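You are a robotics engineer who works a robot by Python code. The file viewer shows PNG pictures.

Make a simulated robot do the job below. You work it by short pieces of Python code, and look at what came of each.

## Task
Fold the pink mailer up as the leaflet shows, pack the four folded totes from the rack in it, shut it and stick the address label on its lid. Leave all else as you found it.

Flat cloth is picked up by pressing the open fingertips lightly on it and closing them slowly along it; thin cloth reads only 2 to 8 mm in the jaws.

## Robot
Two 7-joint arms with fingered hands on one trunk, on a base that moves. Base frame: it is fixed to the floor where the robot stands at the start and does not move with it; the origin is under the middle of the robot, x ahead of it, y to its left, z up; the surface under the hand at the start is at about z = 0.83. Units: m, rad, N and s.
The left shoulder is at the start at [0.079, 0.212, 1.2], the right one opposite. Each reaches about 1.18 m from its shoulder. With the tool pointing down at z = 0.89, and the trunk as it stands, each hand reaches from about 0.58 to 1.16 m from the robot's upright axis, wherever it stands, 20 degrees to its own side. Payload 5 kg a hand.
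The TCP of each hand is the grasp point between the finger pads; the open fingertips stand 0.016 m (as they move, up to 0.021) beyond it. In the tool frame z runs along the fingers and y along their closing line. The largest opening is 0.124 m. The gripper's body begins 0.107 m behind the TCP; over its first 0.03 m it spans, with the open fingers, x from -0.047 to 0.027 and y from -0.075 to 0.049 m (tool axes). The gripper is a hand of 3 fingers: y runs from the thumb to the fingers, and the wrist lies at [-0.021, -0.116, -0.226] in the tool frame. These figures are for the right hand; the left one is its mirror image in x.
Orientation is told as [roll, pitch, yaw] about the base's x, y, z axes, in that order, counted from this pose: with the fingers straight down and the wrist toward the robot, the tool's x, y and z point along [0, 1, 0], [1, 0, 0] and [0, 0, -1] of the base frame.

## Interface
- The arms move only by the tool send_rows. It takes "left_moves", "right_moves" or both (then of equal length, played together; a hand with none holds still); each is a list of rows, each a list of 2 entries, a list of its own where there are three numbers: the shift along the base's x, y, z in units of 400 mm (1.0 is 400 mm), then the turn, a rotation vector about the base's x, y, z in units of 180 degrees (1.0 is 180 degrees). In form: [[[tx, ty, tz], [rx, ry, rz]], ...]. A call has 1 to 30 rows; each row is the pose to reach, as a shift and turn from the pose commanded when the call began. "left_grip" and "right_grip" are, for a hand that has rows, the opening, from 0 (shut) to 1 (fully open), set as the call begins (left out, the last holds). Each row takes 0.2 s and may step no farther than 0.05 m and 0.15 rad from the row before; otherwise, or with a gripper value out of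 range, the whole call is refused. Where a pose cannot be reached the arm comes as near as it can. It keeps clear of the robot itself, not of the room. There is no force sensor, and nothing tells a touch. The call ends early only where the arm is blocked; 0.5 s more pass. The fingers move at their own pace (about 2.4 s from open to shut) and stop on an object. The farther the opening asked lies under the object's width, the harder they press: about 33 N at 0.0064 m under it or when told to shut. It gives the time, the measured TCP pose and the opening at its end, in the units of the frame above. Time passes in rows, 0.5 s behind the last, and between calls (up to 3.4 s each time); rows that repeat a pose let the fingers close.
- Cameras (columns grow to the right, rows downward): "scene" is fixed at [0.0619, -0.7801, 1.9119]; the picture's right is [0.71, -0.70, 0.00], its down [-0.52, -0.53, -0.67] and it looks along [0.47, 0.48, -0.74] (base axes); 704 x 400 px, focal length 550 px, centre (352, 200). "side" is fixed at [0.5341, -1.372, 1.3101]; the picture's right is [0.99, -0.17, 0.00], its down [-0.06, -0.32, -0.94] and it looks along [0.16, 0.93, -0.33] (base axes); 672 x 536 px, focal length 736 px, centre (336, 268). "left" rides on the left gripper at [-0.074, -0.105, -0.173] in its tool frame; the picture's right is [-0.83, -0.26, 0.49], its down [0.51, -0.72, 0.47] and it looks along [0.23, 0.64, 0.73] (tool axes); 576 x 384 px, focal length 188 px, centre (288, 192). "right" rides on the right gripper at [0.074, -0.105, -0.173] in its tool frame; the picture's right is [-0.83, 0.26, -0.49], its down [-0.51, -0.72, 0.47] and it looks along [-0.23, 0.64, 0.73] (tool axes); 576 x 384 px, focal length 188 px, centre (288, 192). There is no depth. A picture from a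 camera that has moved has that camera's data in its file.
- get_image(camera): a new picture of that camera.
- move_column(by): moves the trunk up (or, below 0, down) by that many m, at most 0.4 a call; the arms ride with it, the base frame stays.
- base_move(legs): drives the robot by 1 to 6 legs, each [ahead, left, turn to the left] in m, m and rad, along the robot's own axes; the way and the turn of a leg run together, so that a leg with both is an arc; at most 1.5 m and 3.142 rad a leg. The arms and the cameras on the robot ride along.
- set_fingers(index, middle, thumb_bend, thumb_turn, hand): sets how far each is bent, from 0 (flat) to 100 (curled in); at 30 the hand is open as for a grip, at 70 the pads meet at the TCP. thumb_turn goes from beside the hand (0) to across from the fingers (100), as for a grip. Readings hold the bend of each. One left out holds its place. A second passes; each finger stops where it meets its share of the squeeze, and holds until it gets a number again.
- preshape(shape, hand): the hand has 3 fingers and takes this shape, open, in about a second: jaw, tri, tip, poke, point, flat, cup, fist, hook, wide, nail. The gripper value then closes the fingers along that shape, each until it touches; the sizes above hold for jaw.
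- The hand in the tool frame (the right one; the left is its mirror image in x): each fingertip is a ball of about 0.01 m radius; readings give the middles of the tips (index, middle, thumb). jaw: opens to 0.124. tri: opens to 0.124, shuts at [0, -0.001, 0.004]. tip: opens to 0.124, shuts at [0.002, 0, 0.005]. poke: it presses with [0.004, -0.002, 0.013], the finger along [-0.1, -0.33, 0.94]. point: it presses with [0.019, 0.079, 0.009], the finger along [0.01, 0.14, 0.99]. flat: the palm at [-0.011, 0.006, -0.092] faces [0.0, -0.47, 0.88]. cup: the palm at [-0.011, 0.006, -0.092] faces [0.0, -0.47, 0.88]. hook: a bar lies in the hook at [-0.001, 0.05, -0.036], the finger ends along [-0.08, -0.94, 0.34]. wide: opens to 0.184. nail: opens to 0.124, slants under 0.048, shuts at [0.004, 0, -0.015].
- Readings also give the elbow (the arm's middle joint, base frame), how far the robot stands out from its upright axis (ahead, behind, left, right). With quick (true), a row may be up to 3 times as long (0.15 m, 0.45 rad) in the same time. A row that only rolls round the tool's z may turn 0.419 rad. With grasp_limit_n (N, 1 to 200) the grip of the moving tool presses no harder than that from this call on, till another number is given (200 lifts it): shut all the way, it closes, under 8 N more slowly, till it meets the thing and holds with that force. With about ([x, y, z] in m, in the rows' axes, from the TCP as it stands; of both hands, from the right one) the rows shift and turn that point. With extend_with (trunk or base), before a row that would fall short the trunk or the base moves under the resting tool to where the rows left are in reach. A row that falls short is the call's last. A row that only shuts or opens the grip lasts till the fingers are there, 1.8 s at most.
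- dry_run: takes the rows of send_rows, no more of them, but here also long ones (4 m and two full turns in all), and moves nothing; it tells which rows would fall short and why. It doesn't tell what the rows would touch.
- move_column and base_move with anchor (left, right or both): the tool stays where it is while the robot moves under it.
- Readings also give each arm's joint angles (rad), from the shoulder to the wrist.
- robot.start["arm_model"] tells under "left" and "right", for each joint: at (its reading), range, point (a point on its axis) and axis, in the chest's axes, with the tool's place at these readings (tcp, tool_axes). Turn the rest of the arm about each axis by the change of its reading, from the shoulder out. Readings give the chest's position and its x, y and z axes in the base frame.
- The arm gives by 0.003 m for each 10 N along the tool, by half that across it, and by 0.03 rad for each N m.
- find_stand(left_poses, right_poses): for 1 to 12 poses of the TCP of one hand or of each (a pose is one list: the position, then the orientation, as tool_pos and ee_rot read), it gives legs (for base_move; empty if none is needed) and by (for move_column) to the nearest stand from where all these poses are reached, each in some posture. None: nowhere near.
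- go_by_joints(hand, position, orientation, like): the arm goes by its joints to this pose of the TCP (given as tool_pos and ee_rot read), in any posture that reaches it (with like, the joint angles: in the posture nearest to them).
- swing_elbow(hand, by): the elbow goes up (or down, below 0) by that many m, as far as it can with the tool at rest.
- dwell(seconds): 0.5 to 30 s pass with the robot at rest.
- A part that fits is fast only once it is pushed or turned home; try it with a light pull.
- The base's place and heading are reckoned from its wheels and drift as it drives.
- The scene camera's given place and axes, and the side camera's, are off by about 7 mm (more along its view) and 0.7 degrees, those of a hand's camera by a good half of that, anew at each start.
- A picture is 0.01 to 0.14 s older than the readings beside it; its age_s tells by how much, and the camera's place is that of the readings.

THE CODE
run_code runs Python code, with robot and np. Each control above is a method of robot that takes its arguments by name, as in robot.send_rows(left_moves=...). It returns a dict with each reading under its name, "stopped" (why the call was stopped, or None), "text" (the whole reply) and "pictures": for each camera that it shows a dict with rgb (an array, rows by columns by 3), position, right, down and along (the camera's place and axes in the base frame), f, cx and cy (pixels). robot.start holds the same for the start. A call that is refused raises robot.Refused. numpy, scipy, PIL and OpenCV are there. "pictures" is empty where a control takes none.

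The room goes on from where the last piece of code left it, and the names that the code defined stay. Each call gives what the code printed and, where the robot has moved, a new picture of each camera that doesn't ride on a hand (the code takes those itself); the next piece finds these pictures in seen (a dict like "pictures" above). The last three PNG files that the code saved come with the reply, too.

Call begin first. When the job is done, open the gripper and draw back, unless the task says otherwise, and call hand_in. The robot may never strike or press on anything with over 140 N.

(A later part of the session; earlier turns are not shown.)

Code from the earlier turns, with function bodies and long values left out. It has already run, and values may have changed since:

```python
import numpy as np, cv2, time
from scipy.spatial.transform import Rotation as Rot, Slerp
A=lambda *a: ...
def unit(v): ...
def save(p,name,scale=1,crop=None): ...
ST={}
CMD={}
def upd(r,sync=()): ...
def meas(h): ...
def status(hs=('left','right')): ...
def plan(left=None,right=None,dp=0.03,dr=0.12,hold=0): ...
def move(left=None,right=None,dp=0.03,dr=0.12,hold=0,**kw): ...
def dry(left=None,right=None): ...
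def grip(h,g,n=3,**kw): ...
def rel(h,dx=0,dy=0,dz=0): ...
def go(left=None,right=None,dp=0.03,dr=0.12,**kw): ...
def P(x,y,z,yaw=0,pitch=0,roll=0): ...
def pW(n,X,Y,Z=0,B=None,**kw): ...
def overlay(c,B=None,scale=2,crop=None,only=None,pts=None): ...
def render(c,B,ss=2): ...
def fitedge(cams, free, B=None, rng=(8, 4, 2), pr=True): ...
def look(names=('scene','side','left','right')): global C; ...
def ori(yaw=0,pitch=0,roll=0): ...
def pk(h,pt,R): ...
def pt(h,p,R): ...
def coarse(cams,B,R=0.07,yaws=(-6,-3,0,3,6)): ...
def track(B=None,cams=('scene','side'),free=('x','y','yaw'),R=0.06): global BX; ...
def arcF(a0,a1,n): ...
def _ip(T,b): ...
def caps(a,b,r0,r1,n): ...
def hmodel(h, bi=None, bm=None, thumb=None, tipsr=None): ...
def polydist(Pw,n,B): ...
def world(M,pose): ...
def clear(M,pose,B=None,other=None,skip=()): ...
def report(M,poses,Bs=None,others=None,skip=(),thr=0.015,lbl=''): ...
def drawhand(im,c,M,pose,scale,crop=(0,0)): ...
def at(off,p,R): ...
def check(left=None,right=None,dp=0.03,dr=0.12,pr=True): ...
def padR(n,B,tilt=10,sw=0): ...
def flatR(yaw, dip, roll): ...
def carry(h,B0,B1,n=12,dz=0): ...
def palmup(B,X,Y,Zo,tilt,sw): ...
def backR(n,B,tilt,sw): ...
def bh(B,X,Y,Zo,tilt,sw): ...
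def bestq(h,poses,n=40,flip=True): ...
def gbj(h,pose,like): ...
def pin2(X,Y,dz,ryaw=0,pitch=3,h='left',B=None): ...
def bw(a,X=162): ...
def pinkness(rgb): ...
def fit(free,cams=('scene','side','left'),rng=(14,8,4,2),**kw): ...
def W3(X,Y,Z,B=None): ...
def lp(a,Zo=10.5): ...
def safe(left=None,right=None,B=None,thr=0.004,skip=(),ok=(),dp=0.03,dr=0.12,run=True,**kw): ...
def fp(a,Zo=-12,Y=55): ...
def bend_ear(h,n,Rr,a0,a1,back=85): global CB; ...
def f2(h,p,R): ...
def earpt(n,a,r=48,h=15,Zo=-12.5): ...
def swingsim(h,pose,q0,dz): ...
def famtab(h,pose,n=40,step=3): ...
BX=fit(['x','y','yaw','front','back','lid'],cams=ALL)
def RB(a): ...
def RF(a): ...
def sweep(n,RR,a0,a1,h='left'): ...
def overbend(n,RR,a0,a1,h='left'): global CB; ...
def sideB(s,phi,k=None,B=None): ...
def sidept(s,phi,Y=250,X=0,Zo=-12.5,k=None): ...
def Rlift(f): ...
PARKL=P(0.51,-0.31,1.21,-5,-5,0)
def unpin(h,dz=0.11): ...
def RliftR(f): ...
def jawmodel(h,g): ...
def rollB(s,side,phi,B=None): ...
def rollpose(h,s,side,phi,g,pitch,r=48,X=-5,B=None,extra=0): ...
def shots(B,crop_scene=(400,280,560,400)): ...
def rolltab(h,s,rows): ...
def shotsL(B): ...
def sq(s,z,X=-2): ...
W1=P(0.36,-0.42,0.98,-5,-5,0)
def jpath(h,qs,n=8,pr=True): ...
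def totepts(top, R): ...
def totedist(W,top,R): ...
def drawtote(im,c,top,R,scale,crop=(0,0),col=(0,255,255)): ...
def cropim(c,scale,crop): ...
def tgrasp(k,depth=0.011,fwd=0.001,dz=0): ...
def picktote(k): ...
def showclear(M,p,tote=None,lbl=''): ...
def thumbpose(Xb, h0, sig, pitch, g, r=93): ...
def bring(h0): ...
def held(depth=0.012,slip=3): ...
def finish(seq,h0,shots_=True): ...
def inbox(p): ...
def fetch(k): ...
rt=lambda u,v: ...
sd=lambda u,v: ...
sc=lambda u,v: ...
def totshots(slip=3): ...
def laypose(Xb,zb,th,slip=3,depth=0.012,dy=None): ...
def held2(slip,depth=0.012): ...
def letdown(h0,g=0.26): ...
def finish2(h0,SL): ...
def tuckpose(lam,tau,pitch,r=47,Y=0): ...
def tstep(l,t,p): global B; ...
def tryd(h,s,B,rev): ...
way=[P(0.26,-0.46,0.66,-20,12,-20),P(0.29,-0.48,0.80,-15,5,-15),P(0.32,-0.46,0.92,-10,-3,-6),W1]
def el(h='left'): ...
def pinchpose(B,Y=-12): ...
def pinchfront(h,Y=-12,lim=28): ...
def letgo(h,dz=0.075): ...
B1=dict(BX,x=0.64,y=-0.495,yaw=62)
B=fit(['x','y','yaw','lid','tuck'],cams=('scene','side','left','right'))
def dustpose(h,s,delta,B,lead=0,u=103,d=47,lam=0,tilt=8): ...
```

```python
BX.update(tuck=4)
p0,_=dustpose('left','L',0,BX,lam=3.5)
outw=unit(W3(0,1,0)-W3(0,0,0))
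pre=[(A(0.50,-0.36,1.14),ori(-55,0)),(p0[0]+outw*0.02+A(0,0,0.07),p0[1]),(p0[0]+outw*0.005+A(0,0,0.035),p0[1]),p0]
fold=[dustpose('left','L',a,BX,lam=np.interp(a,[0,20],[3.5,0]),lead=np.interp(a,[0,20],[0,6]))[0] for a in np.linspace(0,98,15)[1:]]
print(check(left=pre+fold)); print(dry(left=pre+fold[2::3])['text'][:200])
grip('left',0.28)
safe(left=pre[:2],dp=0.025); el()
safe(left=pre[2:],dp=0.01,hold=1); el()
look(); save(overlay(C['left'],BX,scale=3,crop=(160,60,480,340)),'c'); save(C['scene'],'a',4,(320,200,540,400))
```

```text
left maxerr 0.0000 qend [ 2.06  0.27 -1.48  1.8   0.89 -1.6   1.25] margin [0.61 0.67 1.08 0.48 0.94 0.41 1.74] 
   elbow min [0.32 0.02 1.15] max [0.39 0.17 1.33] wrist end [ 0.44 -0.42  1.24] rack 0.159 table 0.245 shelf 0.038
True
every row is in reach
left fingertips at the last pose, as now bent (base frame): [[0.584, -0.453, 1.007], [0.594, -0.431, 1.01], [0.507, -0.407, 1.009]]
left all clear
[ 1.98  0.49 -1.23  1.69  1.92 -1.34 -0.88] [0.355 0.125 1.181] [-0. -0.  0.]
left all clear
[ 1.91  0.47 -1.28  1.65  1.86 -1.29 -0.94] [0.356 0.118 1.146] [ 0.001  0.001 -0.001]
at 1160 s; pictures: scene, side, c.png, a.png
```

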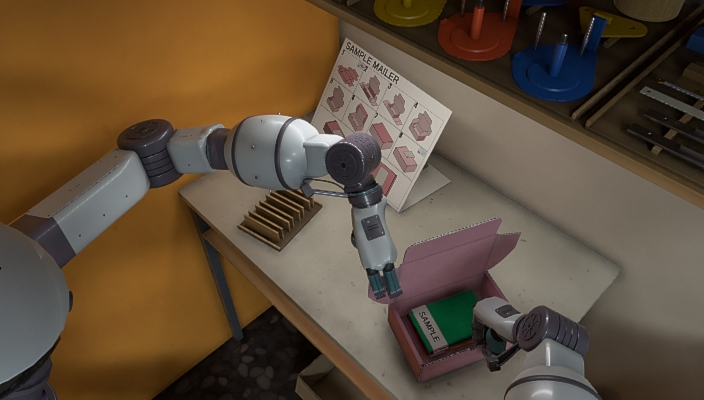

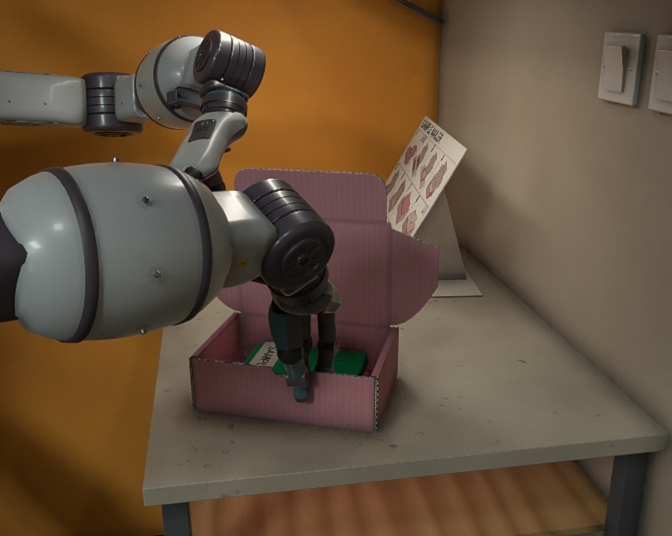

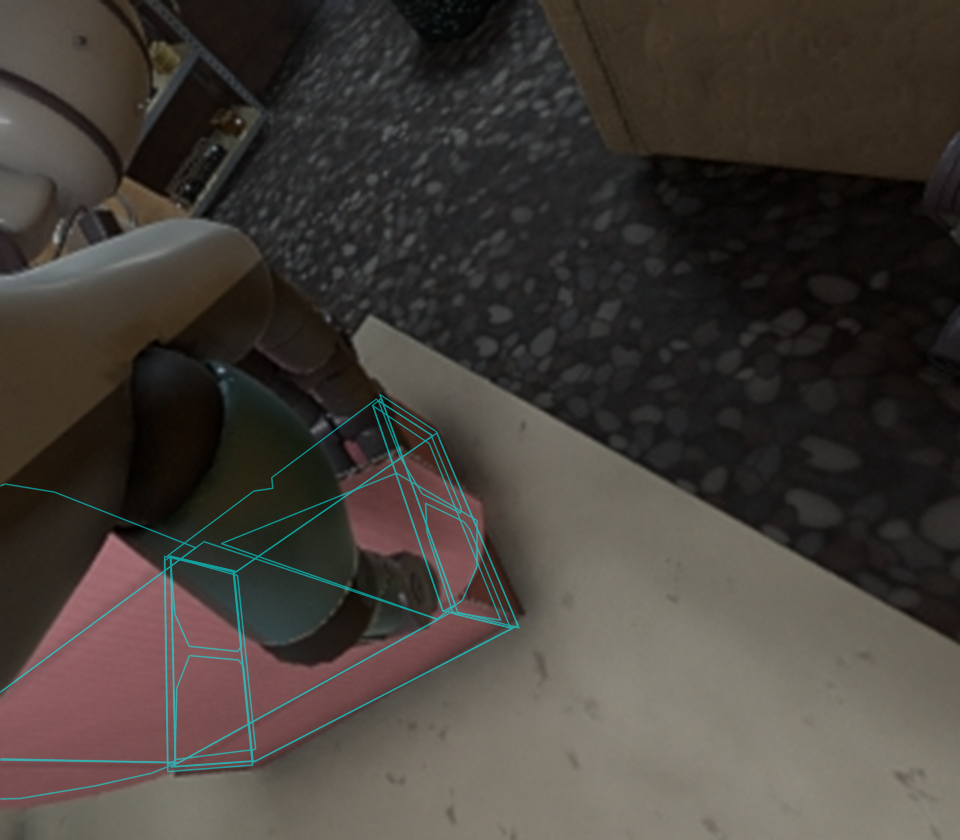

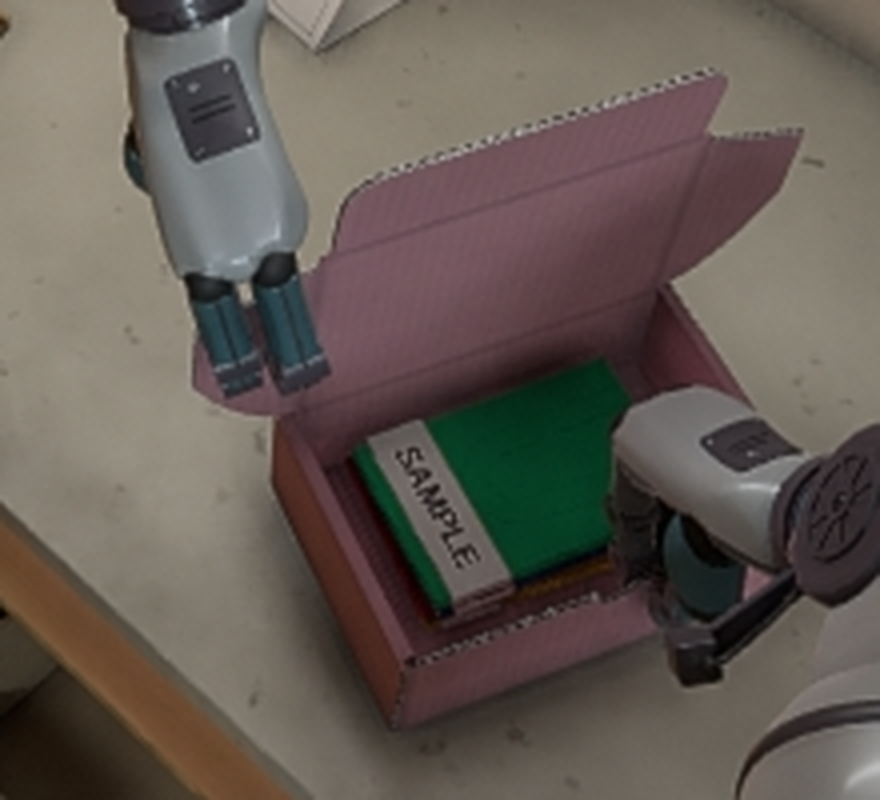

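```python
import inspect
status()
print(BX)
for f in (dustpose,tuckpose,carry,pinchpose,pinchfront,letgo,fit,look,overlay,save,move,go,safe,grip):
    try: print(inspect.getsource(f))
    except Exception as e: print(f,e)
```

```text
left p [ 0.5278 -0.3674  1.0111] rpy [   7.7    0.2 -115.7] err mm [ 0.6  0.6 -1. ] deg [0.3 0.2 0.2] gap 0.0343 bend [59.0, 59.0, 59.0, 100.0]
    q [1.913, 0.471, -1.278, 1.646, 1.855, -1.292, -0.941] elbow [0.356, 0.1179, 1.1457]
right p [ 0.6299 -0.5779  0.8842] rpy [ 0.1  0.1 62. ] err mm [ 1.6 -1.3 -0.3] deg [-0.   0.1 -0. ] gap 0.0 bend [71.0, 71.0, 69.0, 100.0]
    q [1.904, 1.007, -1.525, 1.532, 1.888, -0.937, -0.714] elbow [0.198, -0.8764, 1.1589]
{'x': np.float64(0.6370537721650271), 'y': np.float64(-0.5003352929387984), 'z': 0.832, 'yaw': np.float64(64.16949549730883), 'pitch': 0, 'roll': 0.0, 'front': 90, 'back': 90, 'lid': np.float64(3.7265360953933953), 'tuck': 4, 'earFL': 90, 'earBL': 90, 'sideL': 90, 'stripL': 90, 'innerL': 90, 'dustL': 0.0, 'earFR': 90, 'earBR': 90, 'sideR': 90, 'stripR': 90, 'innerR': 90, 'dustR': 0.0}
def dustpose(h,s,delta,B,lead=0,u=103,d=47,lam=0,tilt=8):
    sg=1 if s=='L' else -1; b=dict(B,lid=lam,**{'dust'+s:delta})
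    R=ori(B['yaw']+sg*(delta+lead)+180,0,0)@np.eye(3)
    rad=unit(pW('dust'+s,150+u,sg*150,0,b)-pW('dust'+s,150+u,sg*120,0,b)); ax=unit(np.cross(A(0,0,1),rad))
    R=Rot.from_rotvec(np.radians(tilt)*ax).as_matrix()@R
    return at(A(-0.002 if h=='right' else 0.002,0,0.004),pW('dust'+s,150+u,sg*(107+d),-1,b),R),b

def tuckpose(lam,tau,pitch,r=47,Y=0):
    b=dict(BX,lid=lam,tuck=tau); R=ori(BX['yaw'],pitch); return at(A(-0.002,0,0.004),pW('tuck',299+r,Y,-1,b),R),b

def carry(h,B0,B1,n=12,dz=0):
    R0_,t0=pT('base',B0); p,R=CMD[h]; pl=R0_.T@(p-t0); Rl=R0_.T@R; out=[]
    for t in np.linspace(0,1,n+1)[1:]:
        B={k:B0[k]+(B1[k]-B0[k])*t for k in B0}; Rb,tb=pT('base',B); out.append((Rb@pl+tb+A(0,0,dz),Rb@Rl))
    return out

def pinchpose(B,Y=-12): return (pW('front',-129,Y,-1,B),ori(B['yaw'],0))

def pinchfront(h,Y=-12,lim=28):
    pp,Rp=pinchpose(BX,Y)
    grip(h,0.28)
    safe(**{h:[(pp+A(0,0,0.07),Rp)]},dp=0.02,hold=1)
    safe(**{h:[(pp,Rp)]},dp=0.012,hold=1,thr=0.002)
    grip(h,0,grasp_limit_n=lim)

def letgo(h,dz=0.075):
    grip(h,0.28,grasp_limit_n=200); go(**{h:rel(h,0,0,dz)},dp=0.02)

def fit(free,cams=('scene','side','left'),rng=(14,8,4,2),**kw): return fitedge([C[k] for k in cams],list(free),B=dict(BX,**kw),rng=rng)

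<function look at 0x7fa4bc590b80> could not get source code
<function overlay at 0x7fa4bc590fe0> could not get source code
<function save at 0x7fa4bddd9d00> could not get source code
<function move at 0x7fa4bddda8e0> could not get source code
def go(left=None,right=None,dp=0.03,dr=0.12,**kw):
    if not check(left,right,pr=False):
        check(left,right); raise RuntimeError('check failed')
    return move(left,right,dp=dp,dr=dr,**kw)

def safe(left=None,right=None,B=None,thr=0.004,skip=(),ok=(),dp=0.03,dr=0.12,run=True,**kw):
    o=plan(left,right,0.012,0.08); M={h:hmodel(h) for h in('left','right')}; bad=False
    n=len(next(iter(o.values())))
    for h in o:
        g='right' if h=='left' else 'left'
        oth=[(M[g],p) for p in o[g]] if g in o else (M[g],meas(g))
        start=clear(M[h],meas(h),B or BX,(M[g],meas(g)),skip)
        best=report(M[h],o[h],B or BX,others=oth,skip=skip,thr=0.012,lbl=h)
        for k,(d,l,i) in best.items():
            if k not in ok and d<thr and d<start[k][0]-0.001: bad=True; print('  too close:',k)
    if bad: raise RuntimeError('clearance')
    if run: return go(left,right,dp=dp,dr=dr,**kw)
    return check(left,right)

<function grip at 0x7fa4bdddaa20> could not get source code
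at 1160 s; pictures: none, as the robot has not moved
```

```python
look()
B=fit(['x','y','yaw','lid'],cams=('scene','side','left'))
print({k:round(float(B[k]),4) for k in ('x','y','yaw','lid')})
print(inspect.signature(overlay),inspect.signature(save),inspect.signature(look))
save(overlay(C['scene'],B,2),'a.png'); save(overlay(C['side'],B,2),'b.png'); save(overlay(C['left'],B,2),'c.png')
```

```text
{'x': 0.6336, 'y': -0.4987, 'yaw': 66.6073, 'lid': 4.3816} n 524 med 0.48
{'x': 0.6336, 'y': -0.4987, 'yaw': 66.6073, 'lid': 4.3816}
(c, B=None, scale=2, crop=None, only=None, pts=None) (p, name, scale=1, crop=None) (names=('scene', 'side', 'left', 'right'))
at 1160 s; pictures: a.png.png, b.png.png, c.png.png
```

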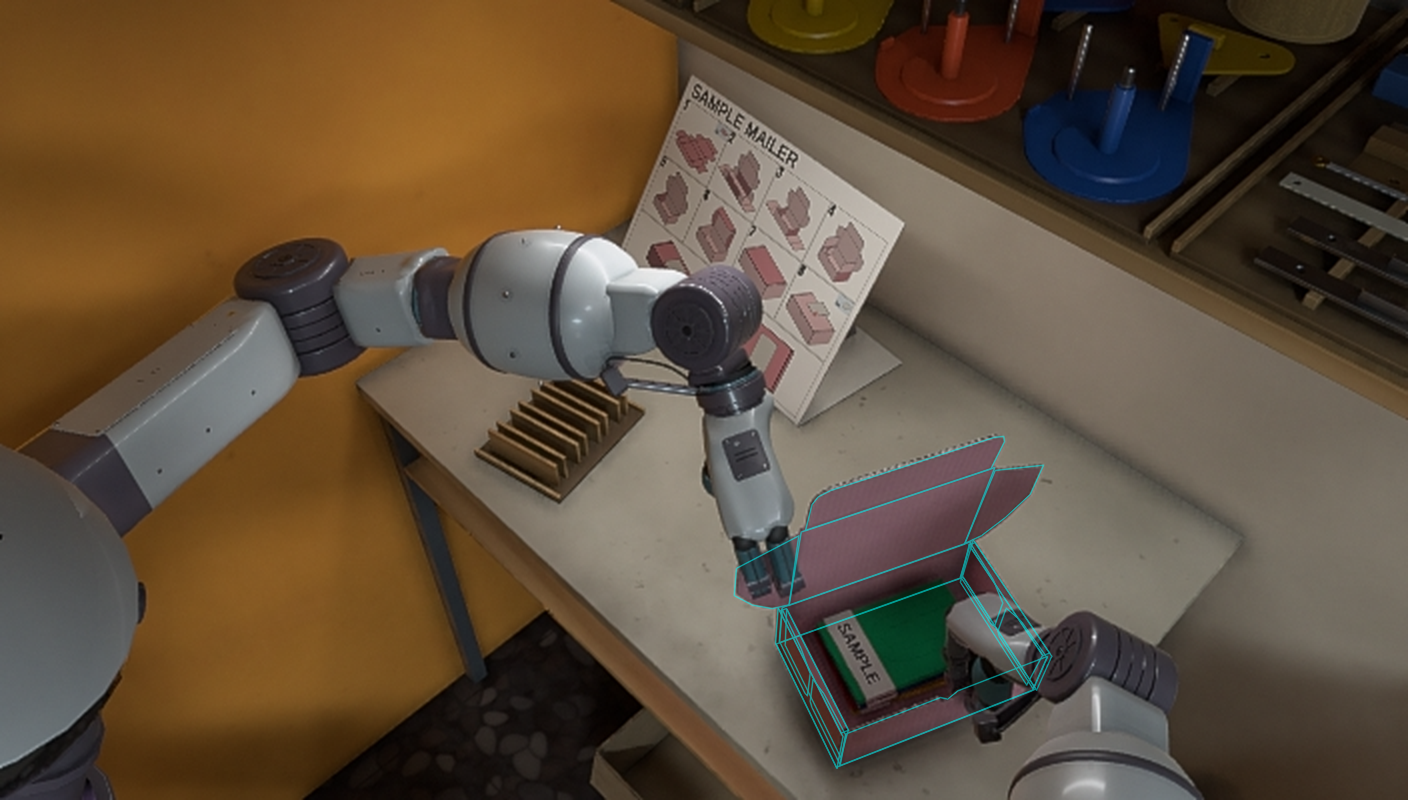

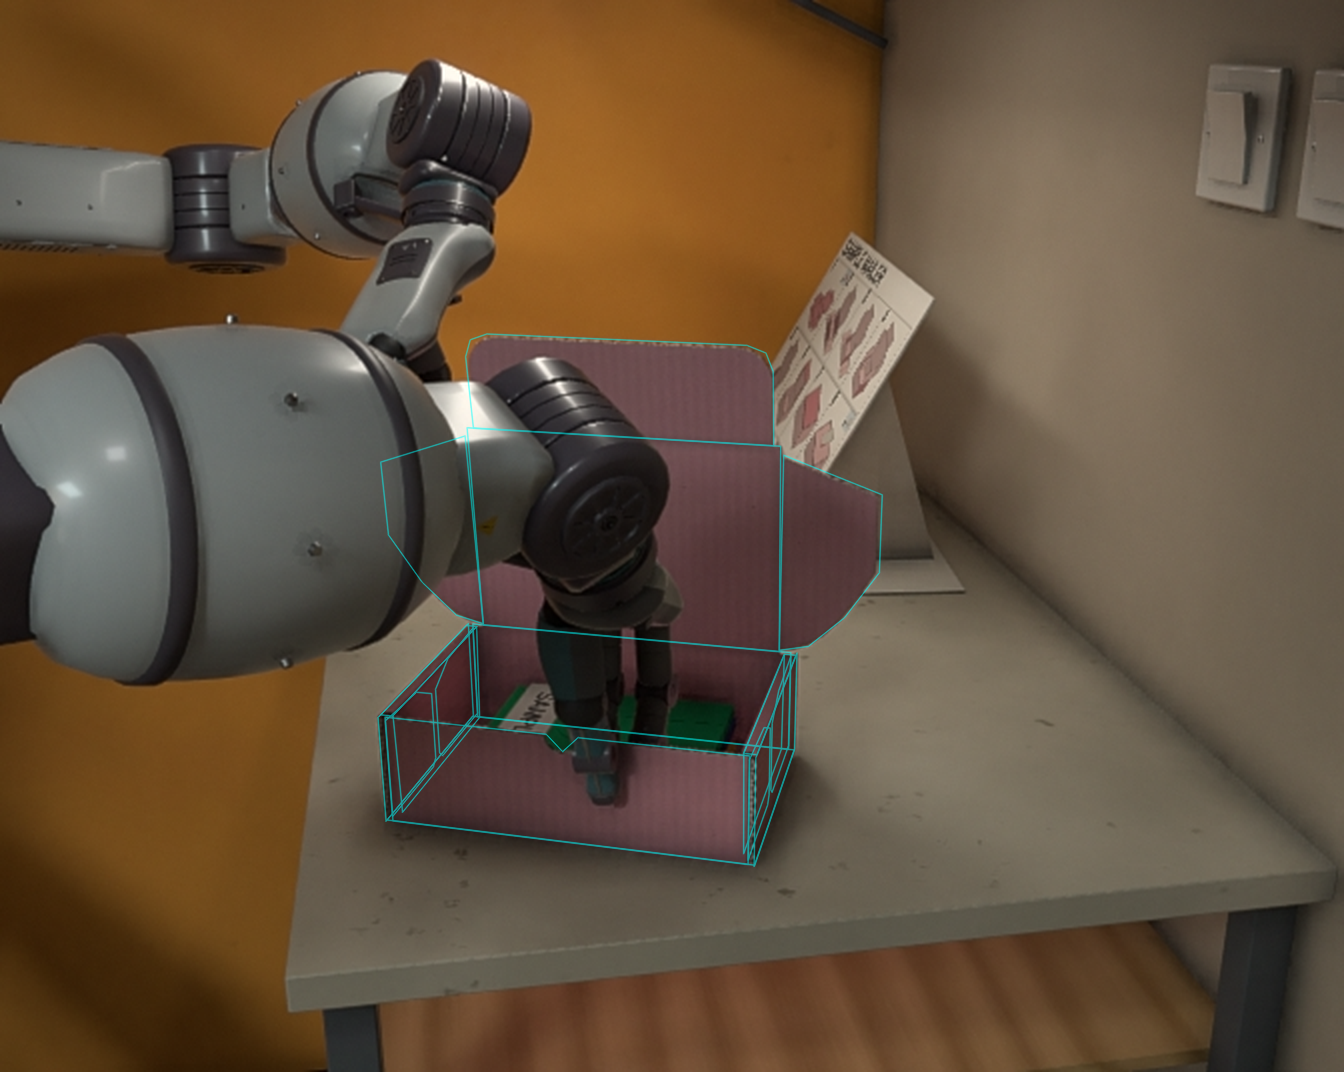

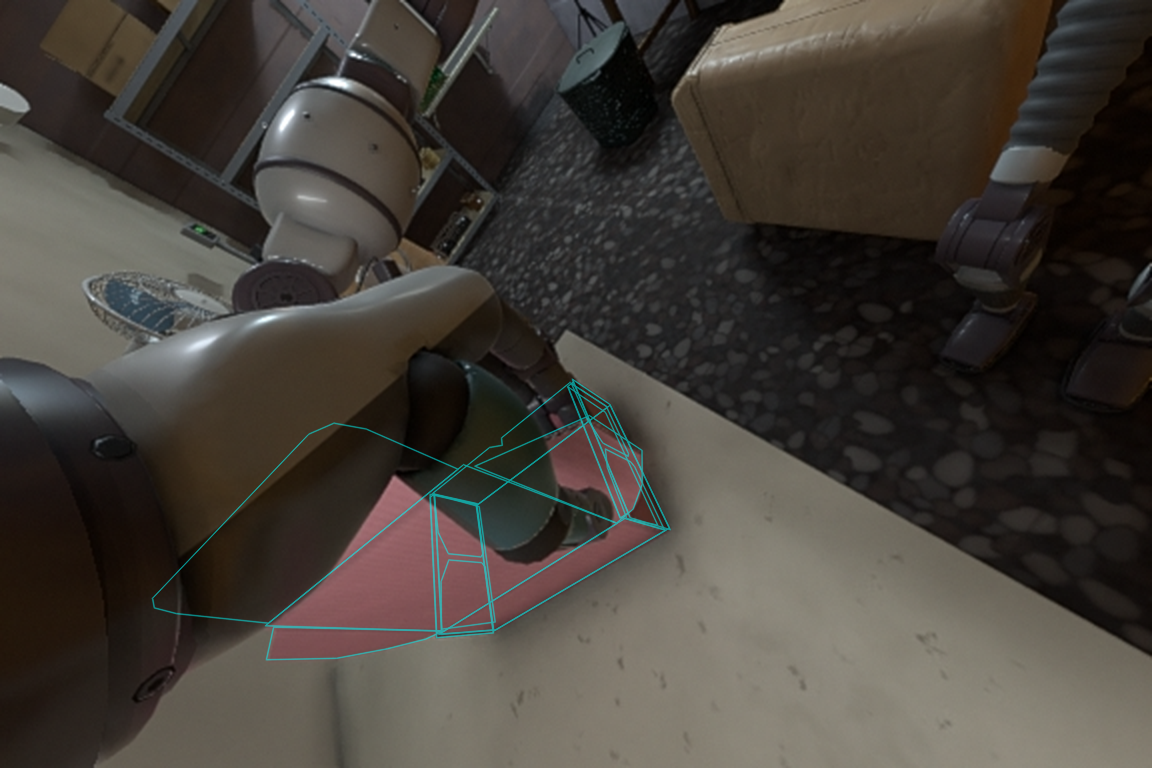

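```python
BX.update(B)
p0,b0=dustpose('left','L',0,BX,lam=4.0)
print(p0[0]-CMD['left'][0])
go(left=[p0],dp=0.01,hold=1)
grip('left',0,grasp_limit_n=200)
fold=[dustpose('left','L',a,BX,lam=np.interp(a,[0,20],[4,0]),lead=np.interp(a,[0,20],[0,6]))[0] for a in np.linspace(0,98,15)[1:]]
print(check(left=fold))
status()
for a in (30,60,80,98):
    pz,b=dustpose('left','L',a,BX,lam=0,lead=6)
    print(a,{k:(round(v[0]*1000),v[1]) for k,v in clear(jawmodel('left',0)[0],pz,b,(hmodel('right'),meas('right'))).items() if v[0]<0.03})
```

```text
[-0.0094 -0.0039 -0.0001]
left maxerr 0.0000 qend [ 2.05  0.25 -1.48  1.81  0.88 -1.64  1.29] margin [0.92 0.66 1.09 0.58 1.07 0.37 1.71] 
   elbow min [0.35 0.02 1.15] max [0.39 0.14 1.2 ] wrist end [ 0.43 -0.42  1.24] rack 0.164 table 0.248 shelf 0.103
True
left p [ 0.5173 -0.3721  1.0142] rpy [   7.8    0.1 -113.6] err mm [-0.5 -0.1  2.2] deg [ 0.2  0.1 -0.2] gap 0.001 bend [71.0, 70.0, 70.0, 100.0]
    q [1.923, 0.485, -1.295, 1.688, 1.838, -1.251, -0.874] elbow [0.3542, 0.1223, 1.1484]
right p [ 0.6299 -0.5779  0.8841] rpy [ 0.2  0.1 62. ] err mm [ 1.6 -1.3 -0.4] deg [ 0.   0.2 -0. ] gap 0.0 bend [70.0, 70.0, 69.0, 100.0]
    q [1.904, 1.007, -1.525, 1.532, 1.888, -0.937, -0.714] elbow [0.1976, -0.8804, 1.1606]
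30 {'lid': (24, np.str_('mtip')), 'dustL': (-2, np.str_('mtip'))}
60 {'lid': (24, np.str_('mtip')), 'tuck': (29, np.str_('palm')), 'dustL': (-2, np.str_('mtip'))}
80 {'lid': (24, np.str_('mtip')), 'tuck': (25, np.str_('palm')), 'dustL': (-2, np.str_('mtip'))}
98 {'lid': (16, np.str_('m1')), 'tuck': (15, np.str_('palm')), 'dustL': (-2, np.str_('mtip'))}
at 1163 s; pictures: scene, side
```

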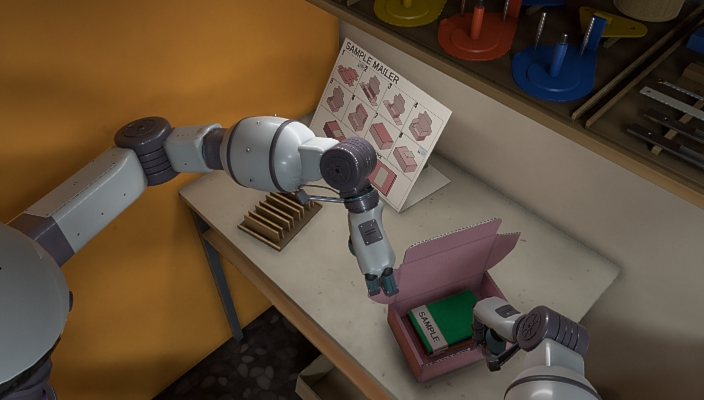

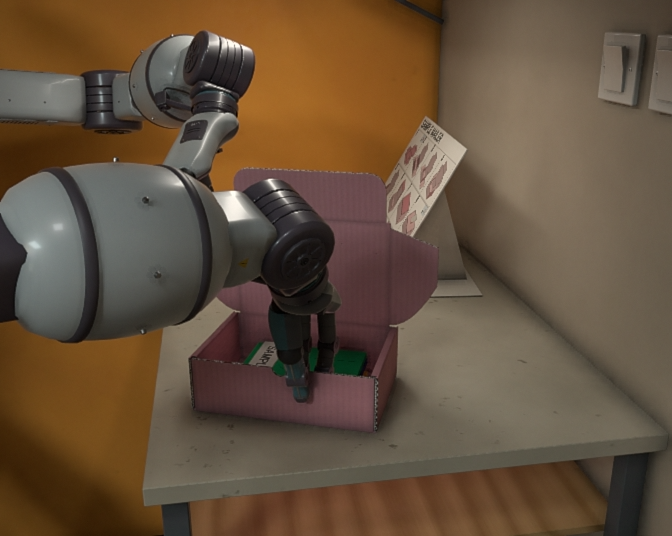

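```python
go(left=fold[:7],dp=0.01,dr=0.07,hold=1)
status(); look()
b=dict(BX,lid=0,dustL=49)
save(overlay(C['scene'],b,3,(340,180,560,400)),'a'); save(overlay(C['side'],b,2,(130,120,500,480)),'b'); save(overlay(C['right'],b,2),'c')
```

```text
left p [ 0.522  -0.4079  1.0124] rpy [  7.7  -0.9 -58.4] err mm [ 1.3 -1.2  0.2] deg [-0.1  0.2  0. ] gap 0.0009 bend [71.0, 70.0, 70.0, 100.0]
    q [2.004, 0.48, -1.424, 1.923, 1.152, -1.147, 0.438] elbow [0.3606, 0.119, 1.1833]
right p [ 0.63   -0.5781  0.8843] rpy [ 0.2  0.1 62. ] err mm [ 1.7 -1.5 -0.2] deg [ 0.   0.2 -0. ] gap 0.0 bend [70.0, 70.0, 69.0, 100.0]
    q [1.902, 1.007, -1.525, 1.531, 1.888, -0.937, -0.714] elbow [0.195, -0.8775, 1.1611]
at 1167 s; pictures: scene, side, a.png, b.png, c.png
```

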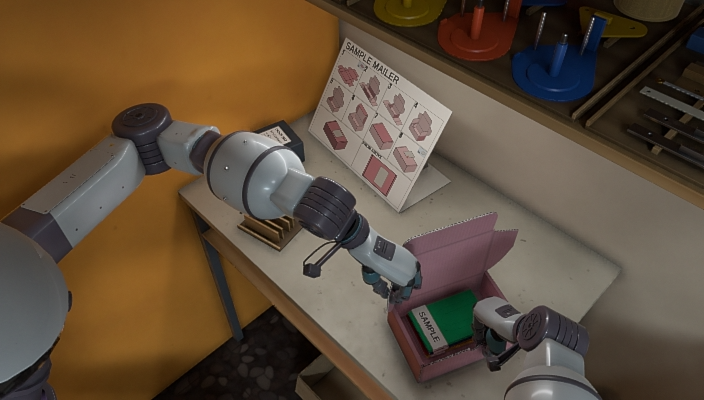

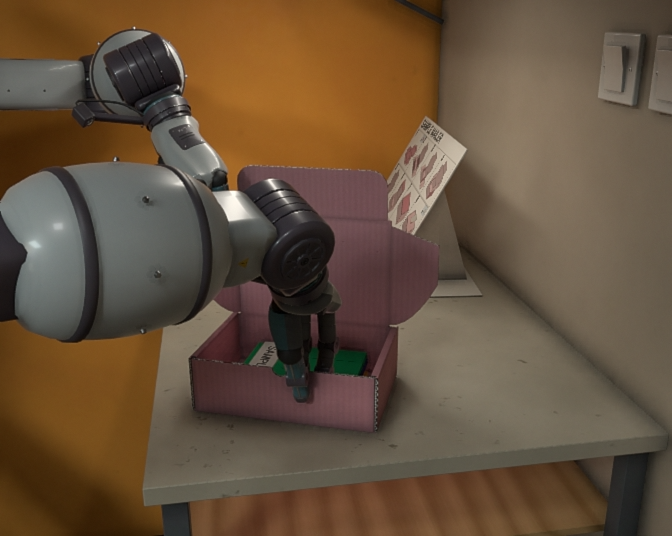

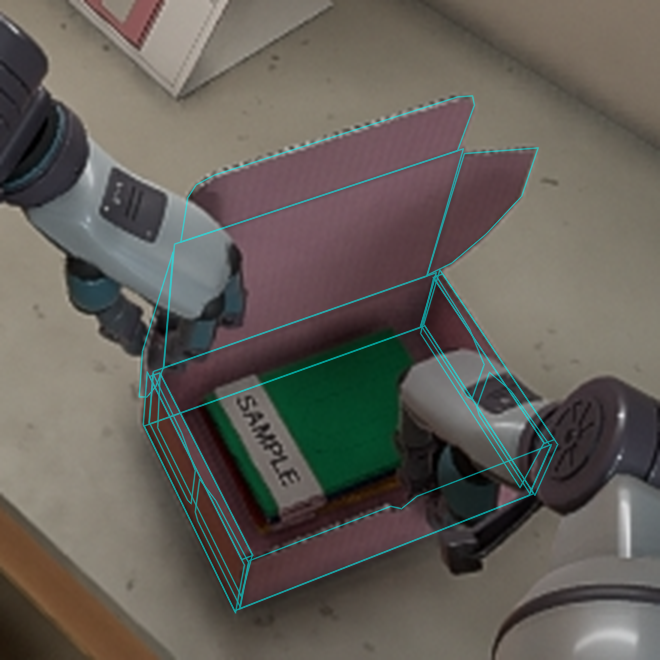

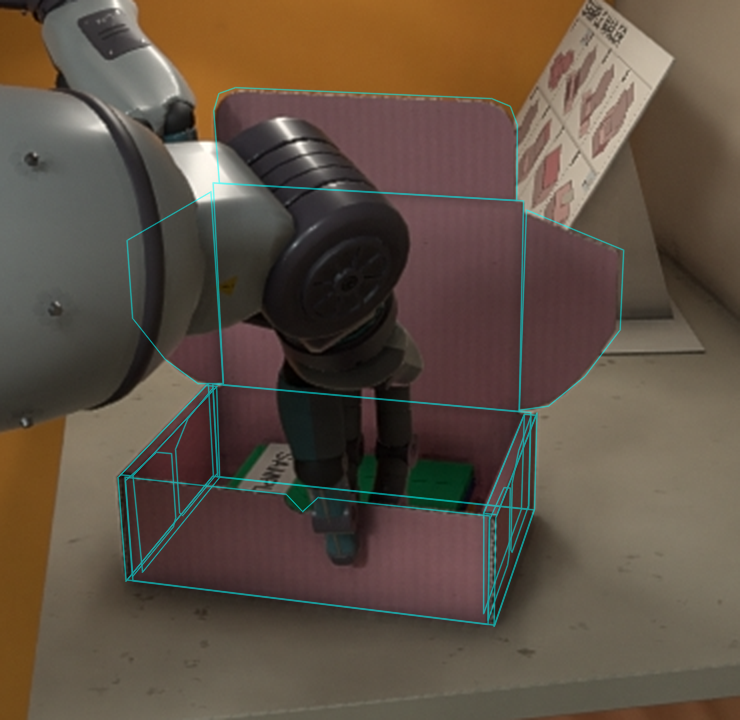

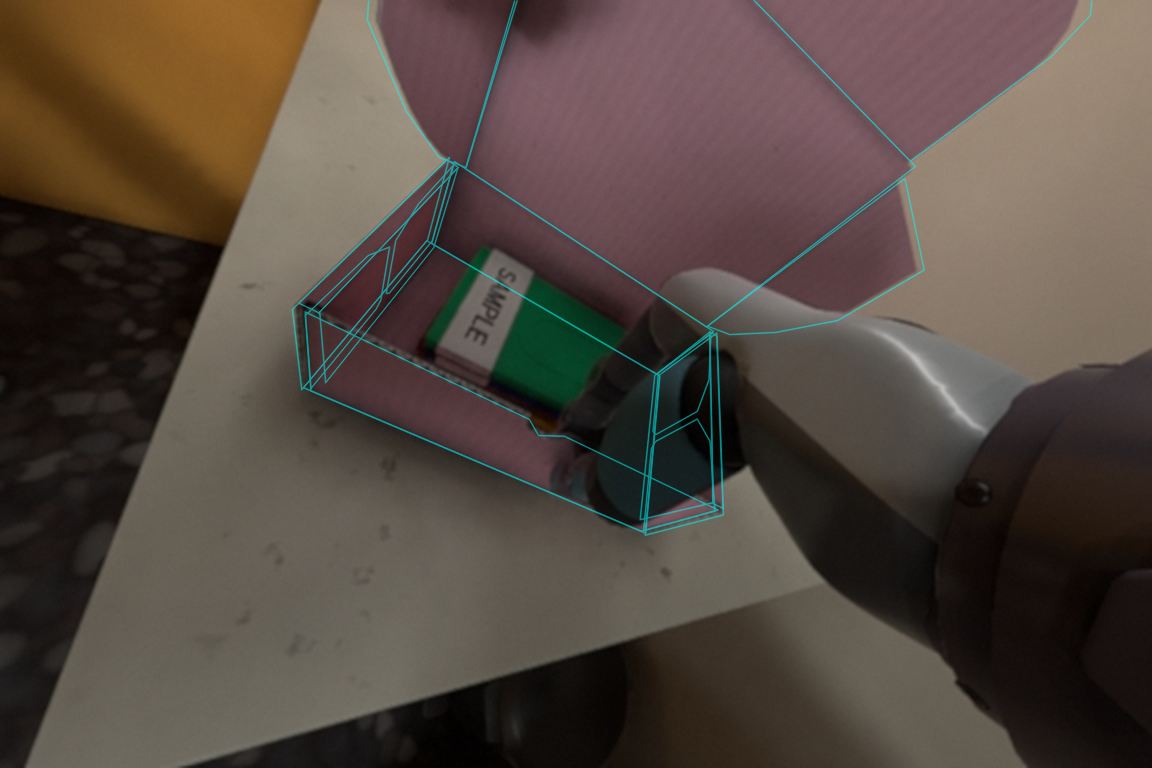

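```python
go(left=fold[7:],dp=0.01,dr=0.07,hold=2)
status(); look()
b=dict(BX,lid=0,dustL=98)
save(overlay(C['scene'],b,3,(340,180,560,400)),'a'); save(overlay(C['side'],b,2,(130,120,500,480)),'b'); save(overlay(C['right'],b,2),'c')
```

```text
left p [ 0.5511 -0.432   1.0127] rpy [ 7.5 -0.6 -9.4] err mm [-0.7  1.5  0.5] deg [-0.4  0.3  0. ] gap 0.0009 bend [71.0, 70.0, 70.0, 100.0]
    q [2.033, 0.257, -1.463, 1.812, 0.878, -1.646, 1.285] elbow [0.3904, 0.0158, 1.1952]
right p [ 0.6301 -0.5781  0.8845] rpy [ 0.1  0.1 62. ] err mm [ 1.8 -1.5  0. ] deg [-0.   0.1 -0. ] gap 0.0 bend [71.0, 70.0, 69.0, 100.0]
    q [1.902, 1.007, -1.525, 1.531, 1.888, -0.937, -0.716] elbow [0.195, -0.8775, 1.1611]
at 1170 s; pictures: scene, side, a.png, b.png, c.png
```

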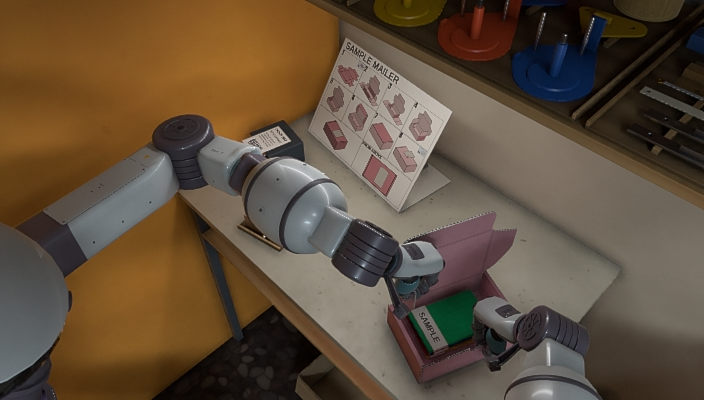

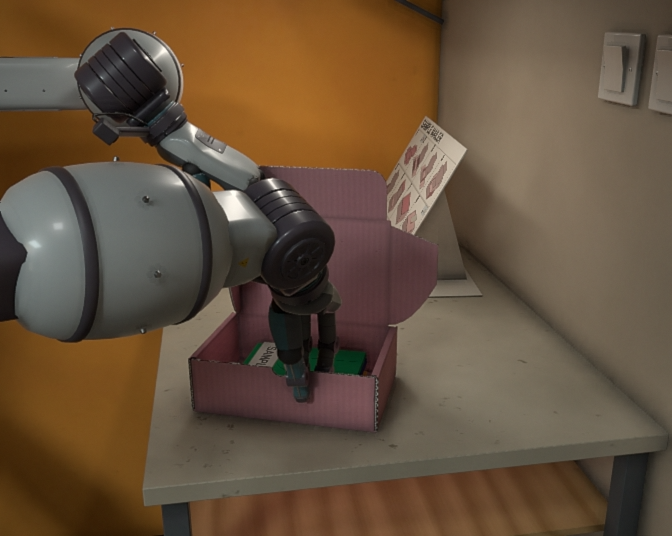

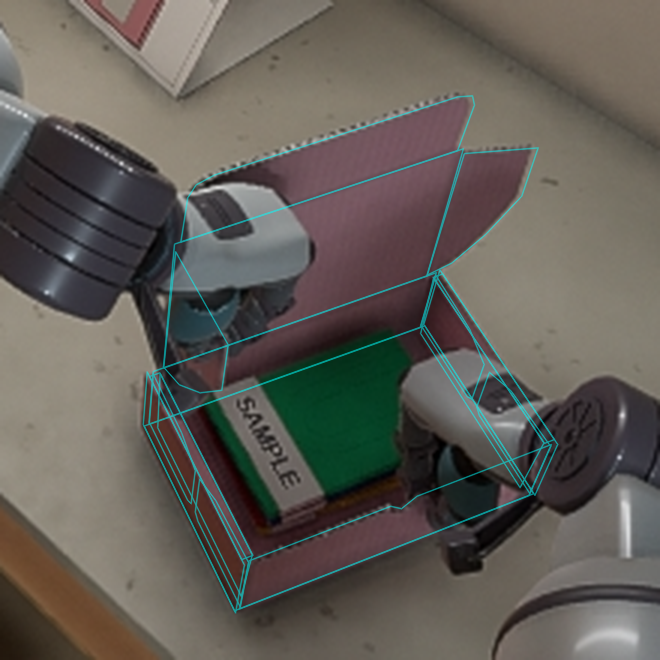

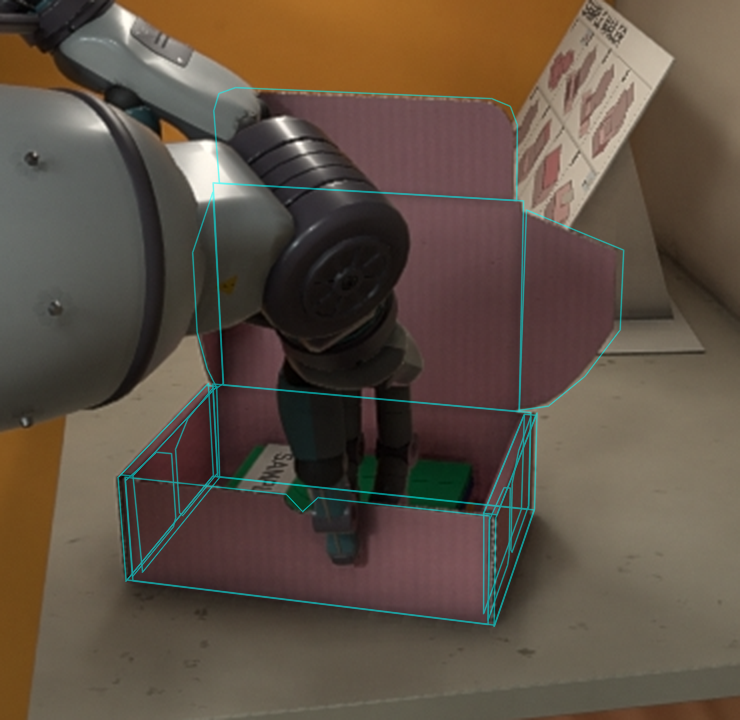

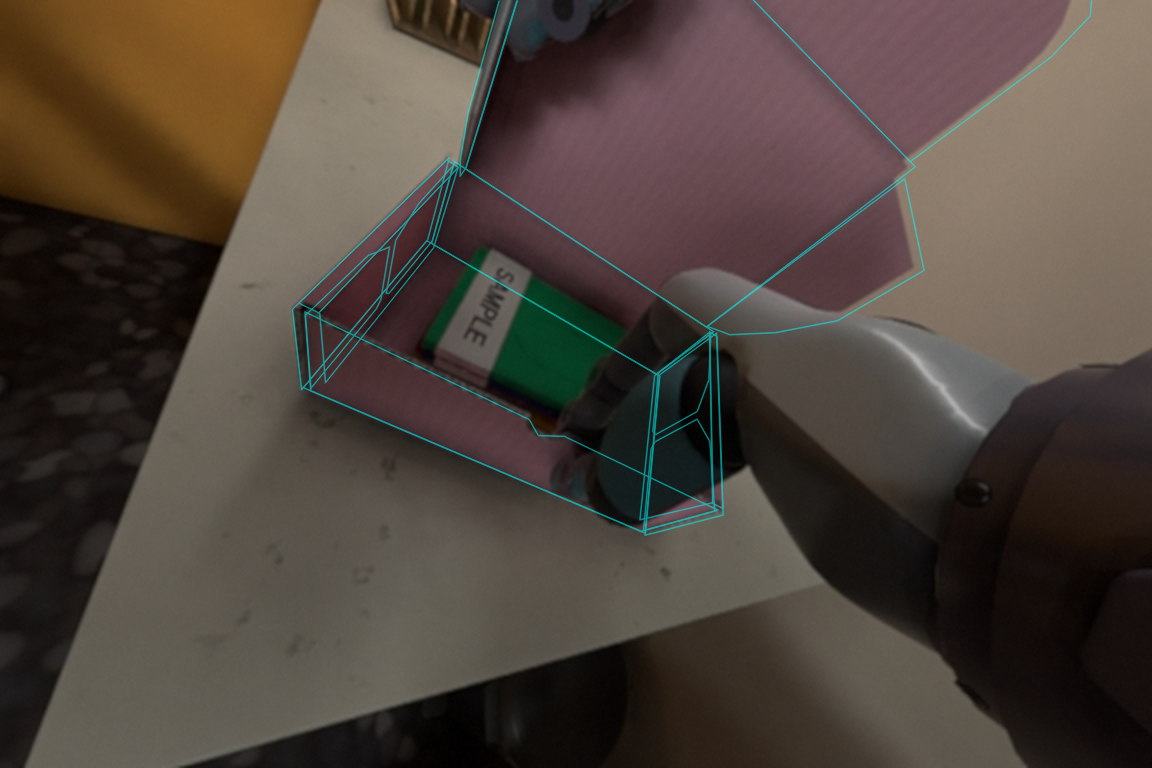

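```python
back=[dustpose('left','L',a,BX,lam=0,lead=np.interp(a,[62,98],[0,6]))[0] for a in np.linspace(98,62,7)[1:]]
go(left=back,dp=0.01,dr=0.08,hold=1)
grip('left',0.28)
look()
B=fit(['x','y','yaw','lid','dustL'],cams=('scene','side','right'),lid=1,dustL=62)
save(overlay(C['scene'],B,3,(340,180,560,400)),'a'); save(overlay(C['side'],B,2,(130,120,500,480)),'b'); save(overlay(C['right'],B,2),'c')
```

```text
{'x': 0.6332, 'y': -0.4995, 'yaw': 67.0514, 'lid': 2.8126, 'dustL': 71.3103} n 446 med 0.42
at 1175 s; pictures: scene, side, a.png, b.png, c.png
```

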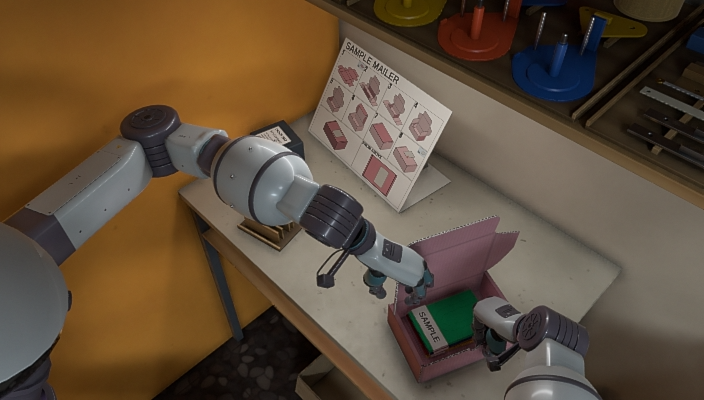

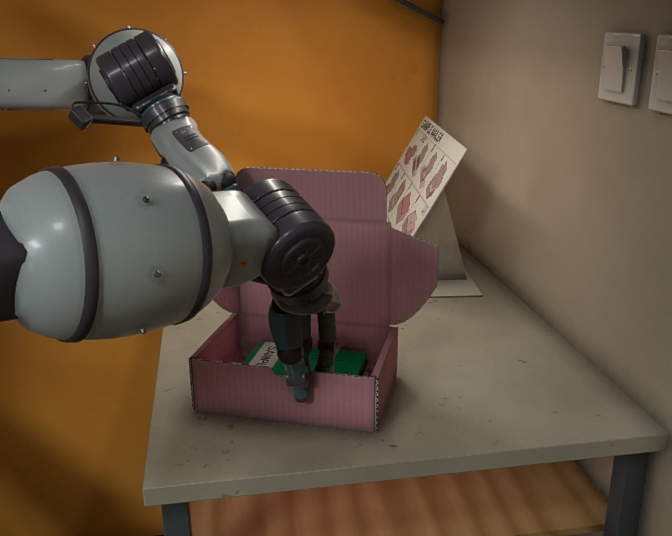

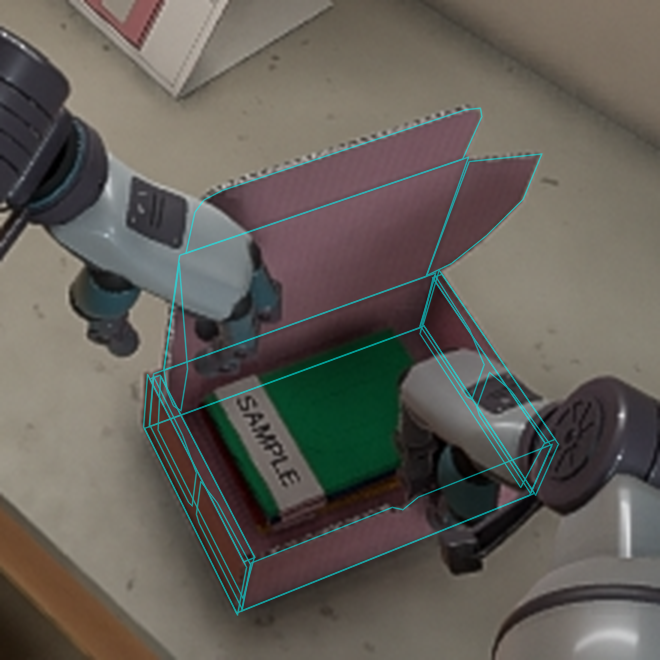

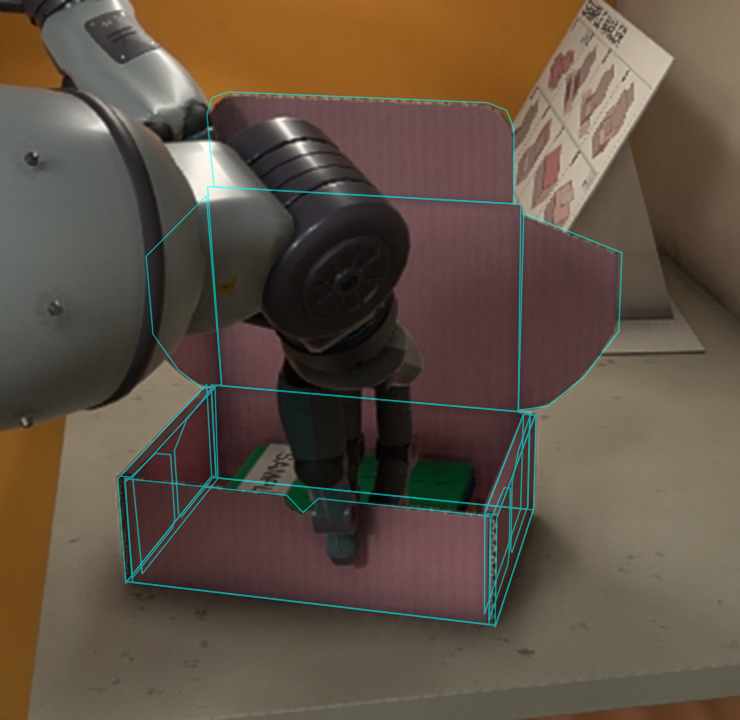

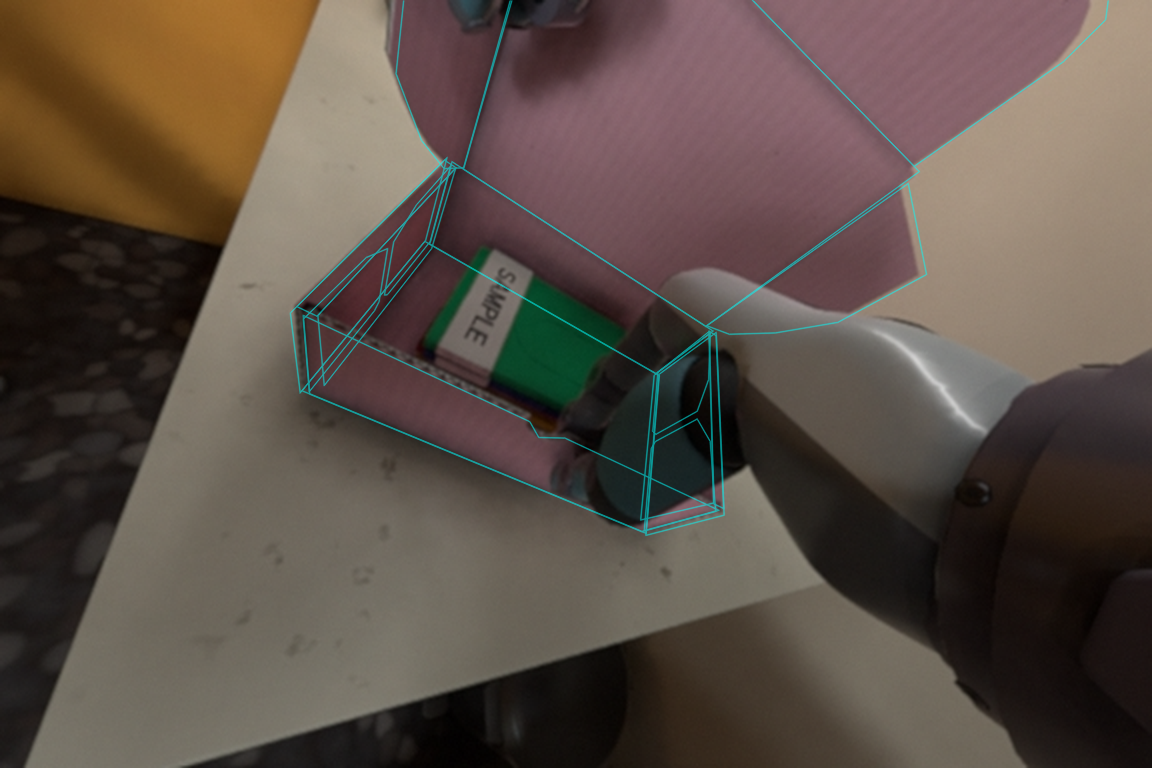

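```python
BX.update(dict(B,dustL=63,lid=2.0))
p,R=CMD['left']
up=[(p+A(0,0,0.07),R),(p+A(-0.02,0.0,0.13),R),PARKL]
safe(left=up,dp=0.025)
status()
for (x,y,yw) in ((0.60,-0.45,-55),(0.62,-0.47,-55),(0.60,-0.47,-50)):
    B1=dict(BX,x=x,y=y,yaw=yw)
    print(x,y,yw); check(right=carry('right',BX,B1,24))
```

```text
left all clear
left p [ 0.5095 -0.3103  1.2096] rpy [-0.2 -5.1 -4.8] err mm [-0.5 -0.3 -0.4] deg [-0.2 -0.1  0.2] gap 0.033 bend [58.0, 59.0, 59.0, 100.0]
    q [2.272, 0.546, -1.304, 2.035, 1.155, -1.684, 1.333] elbow [0.337, 0.1504, 1.3066]
right p [ 0.6296 -0.5781  0.8843] rpy [ 0.2  0.1 62.1] err mm [ 1.3 -1.5 -0.2] deg [0.  0.2 0.1] gap 0.0 bend [71.0, 70.0, 69.0, 100.0]
    q [1.899, 1.005, -1.527, 1.529, 1.888, -0.934, -0.717] elbow [0.1986, -0.8793, 1.1593]
0.6 -0.45 -55
right maxerr 0.0000 qend [ 1.9   0.6  -1.59  1.94  0.93 -1.98  2.3 ] margin [1.   1.01 0.91 0.39 1.05 0.03 0.7 ] 
   elbow min [ 0.16 -0.91  1.13] max [ 0.33 -0.74  1.18] wrist end [ 0.46 -0.32  1.11] rack 0.213 table 0.195 shelf 0.218
   counter 0.187
0.62 -0.47 -55
right maxerr 0.0000 qend [ 1.87  0.63 -1.54  1.9   0.88 -1.97  2.22] margin [1.   1.03 0.91 0.42 1.05 0.04 0.78] 
   elbow min [ 0.16 -0.91  1.13] max [ 0.32 -0.75  1.18] wrist end [ 0.48 -0.34  1.11] rack 0.228 table 0.195 shelf 0.218
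   counter 0.186
0.6 -0.47 -50
right maxerr 0.0000 qend [ 1.87  0.68 -1.55  1.99  0.86 -1.94  2.19] margin [1.   1.08 0.91 0.38 1.05 0.06 0.82] 
   elbow min [ 0.15 -0.91  1.13] max [ 0.3  -0.77  1.18] wrist end [ 0.45 -0.35  1.11] rack 0.242 table 0.195 shelf 0.218
   counter 0.186
at 1178 s; pictures: scene, side
```

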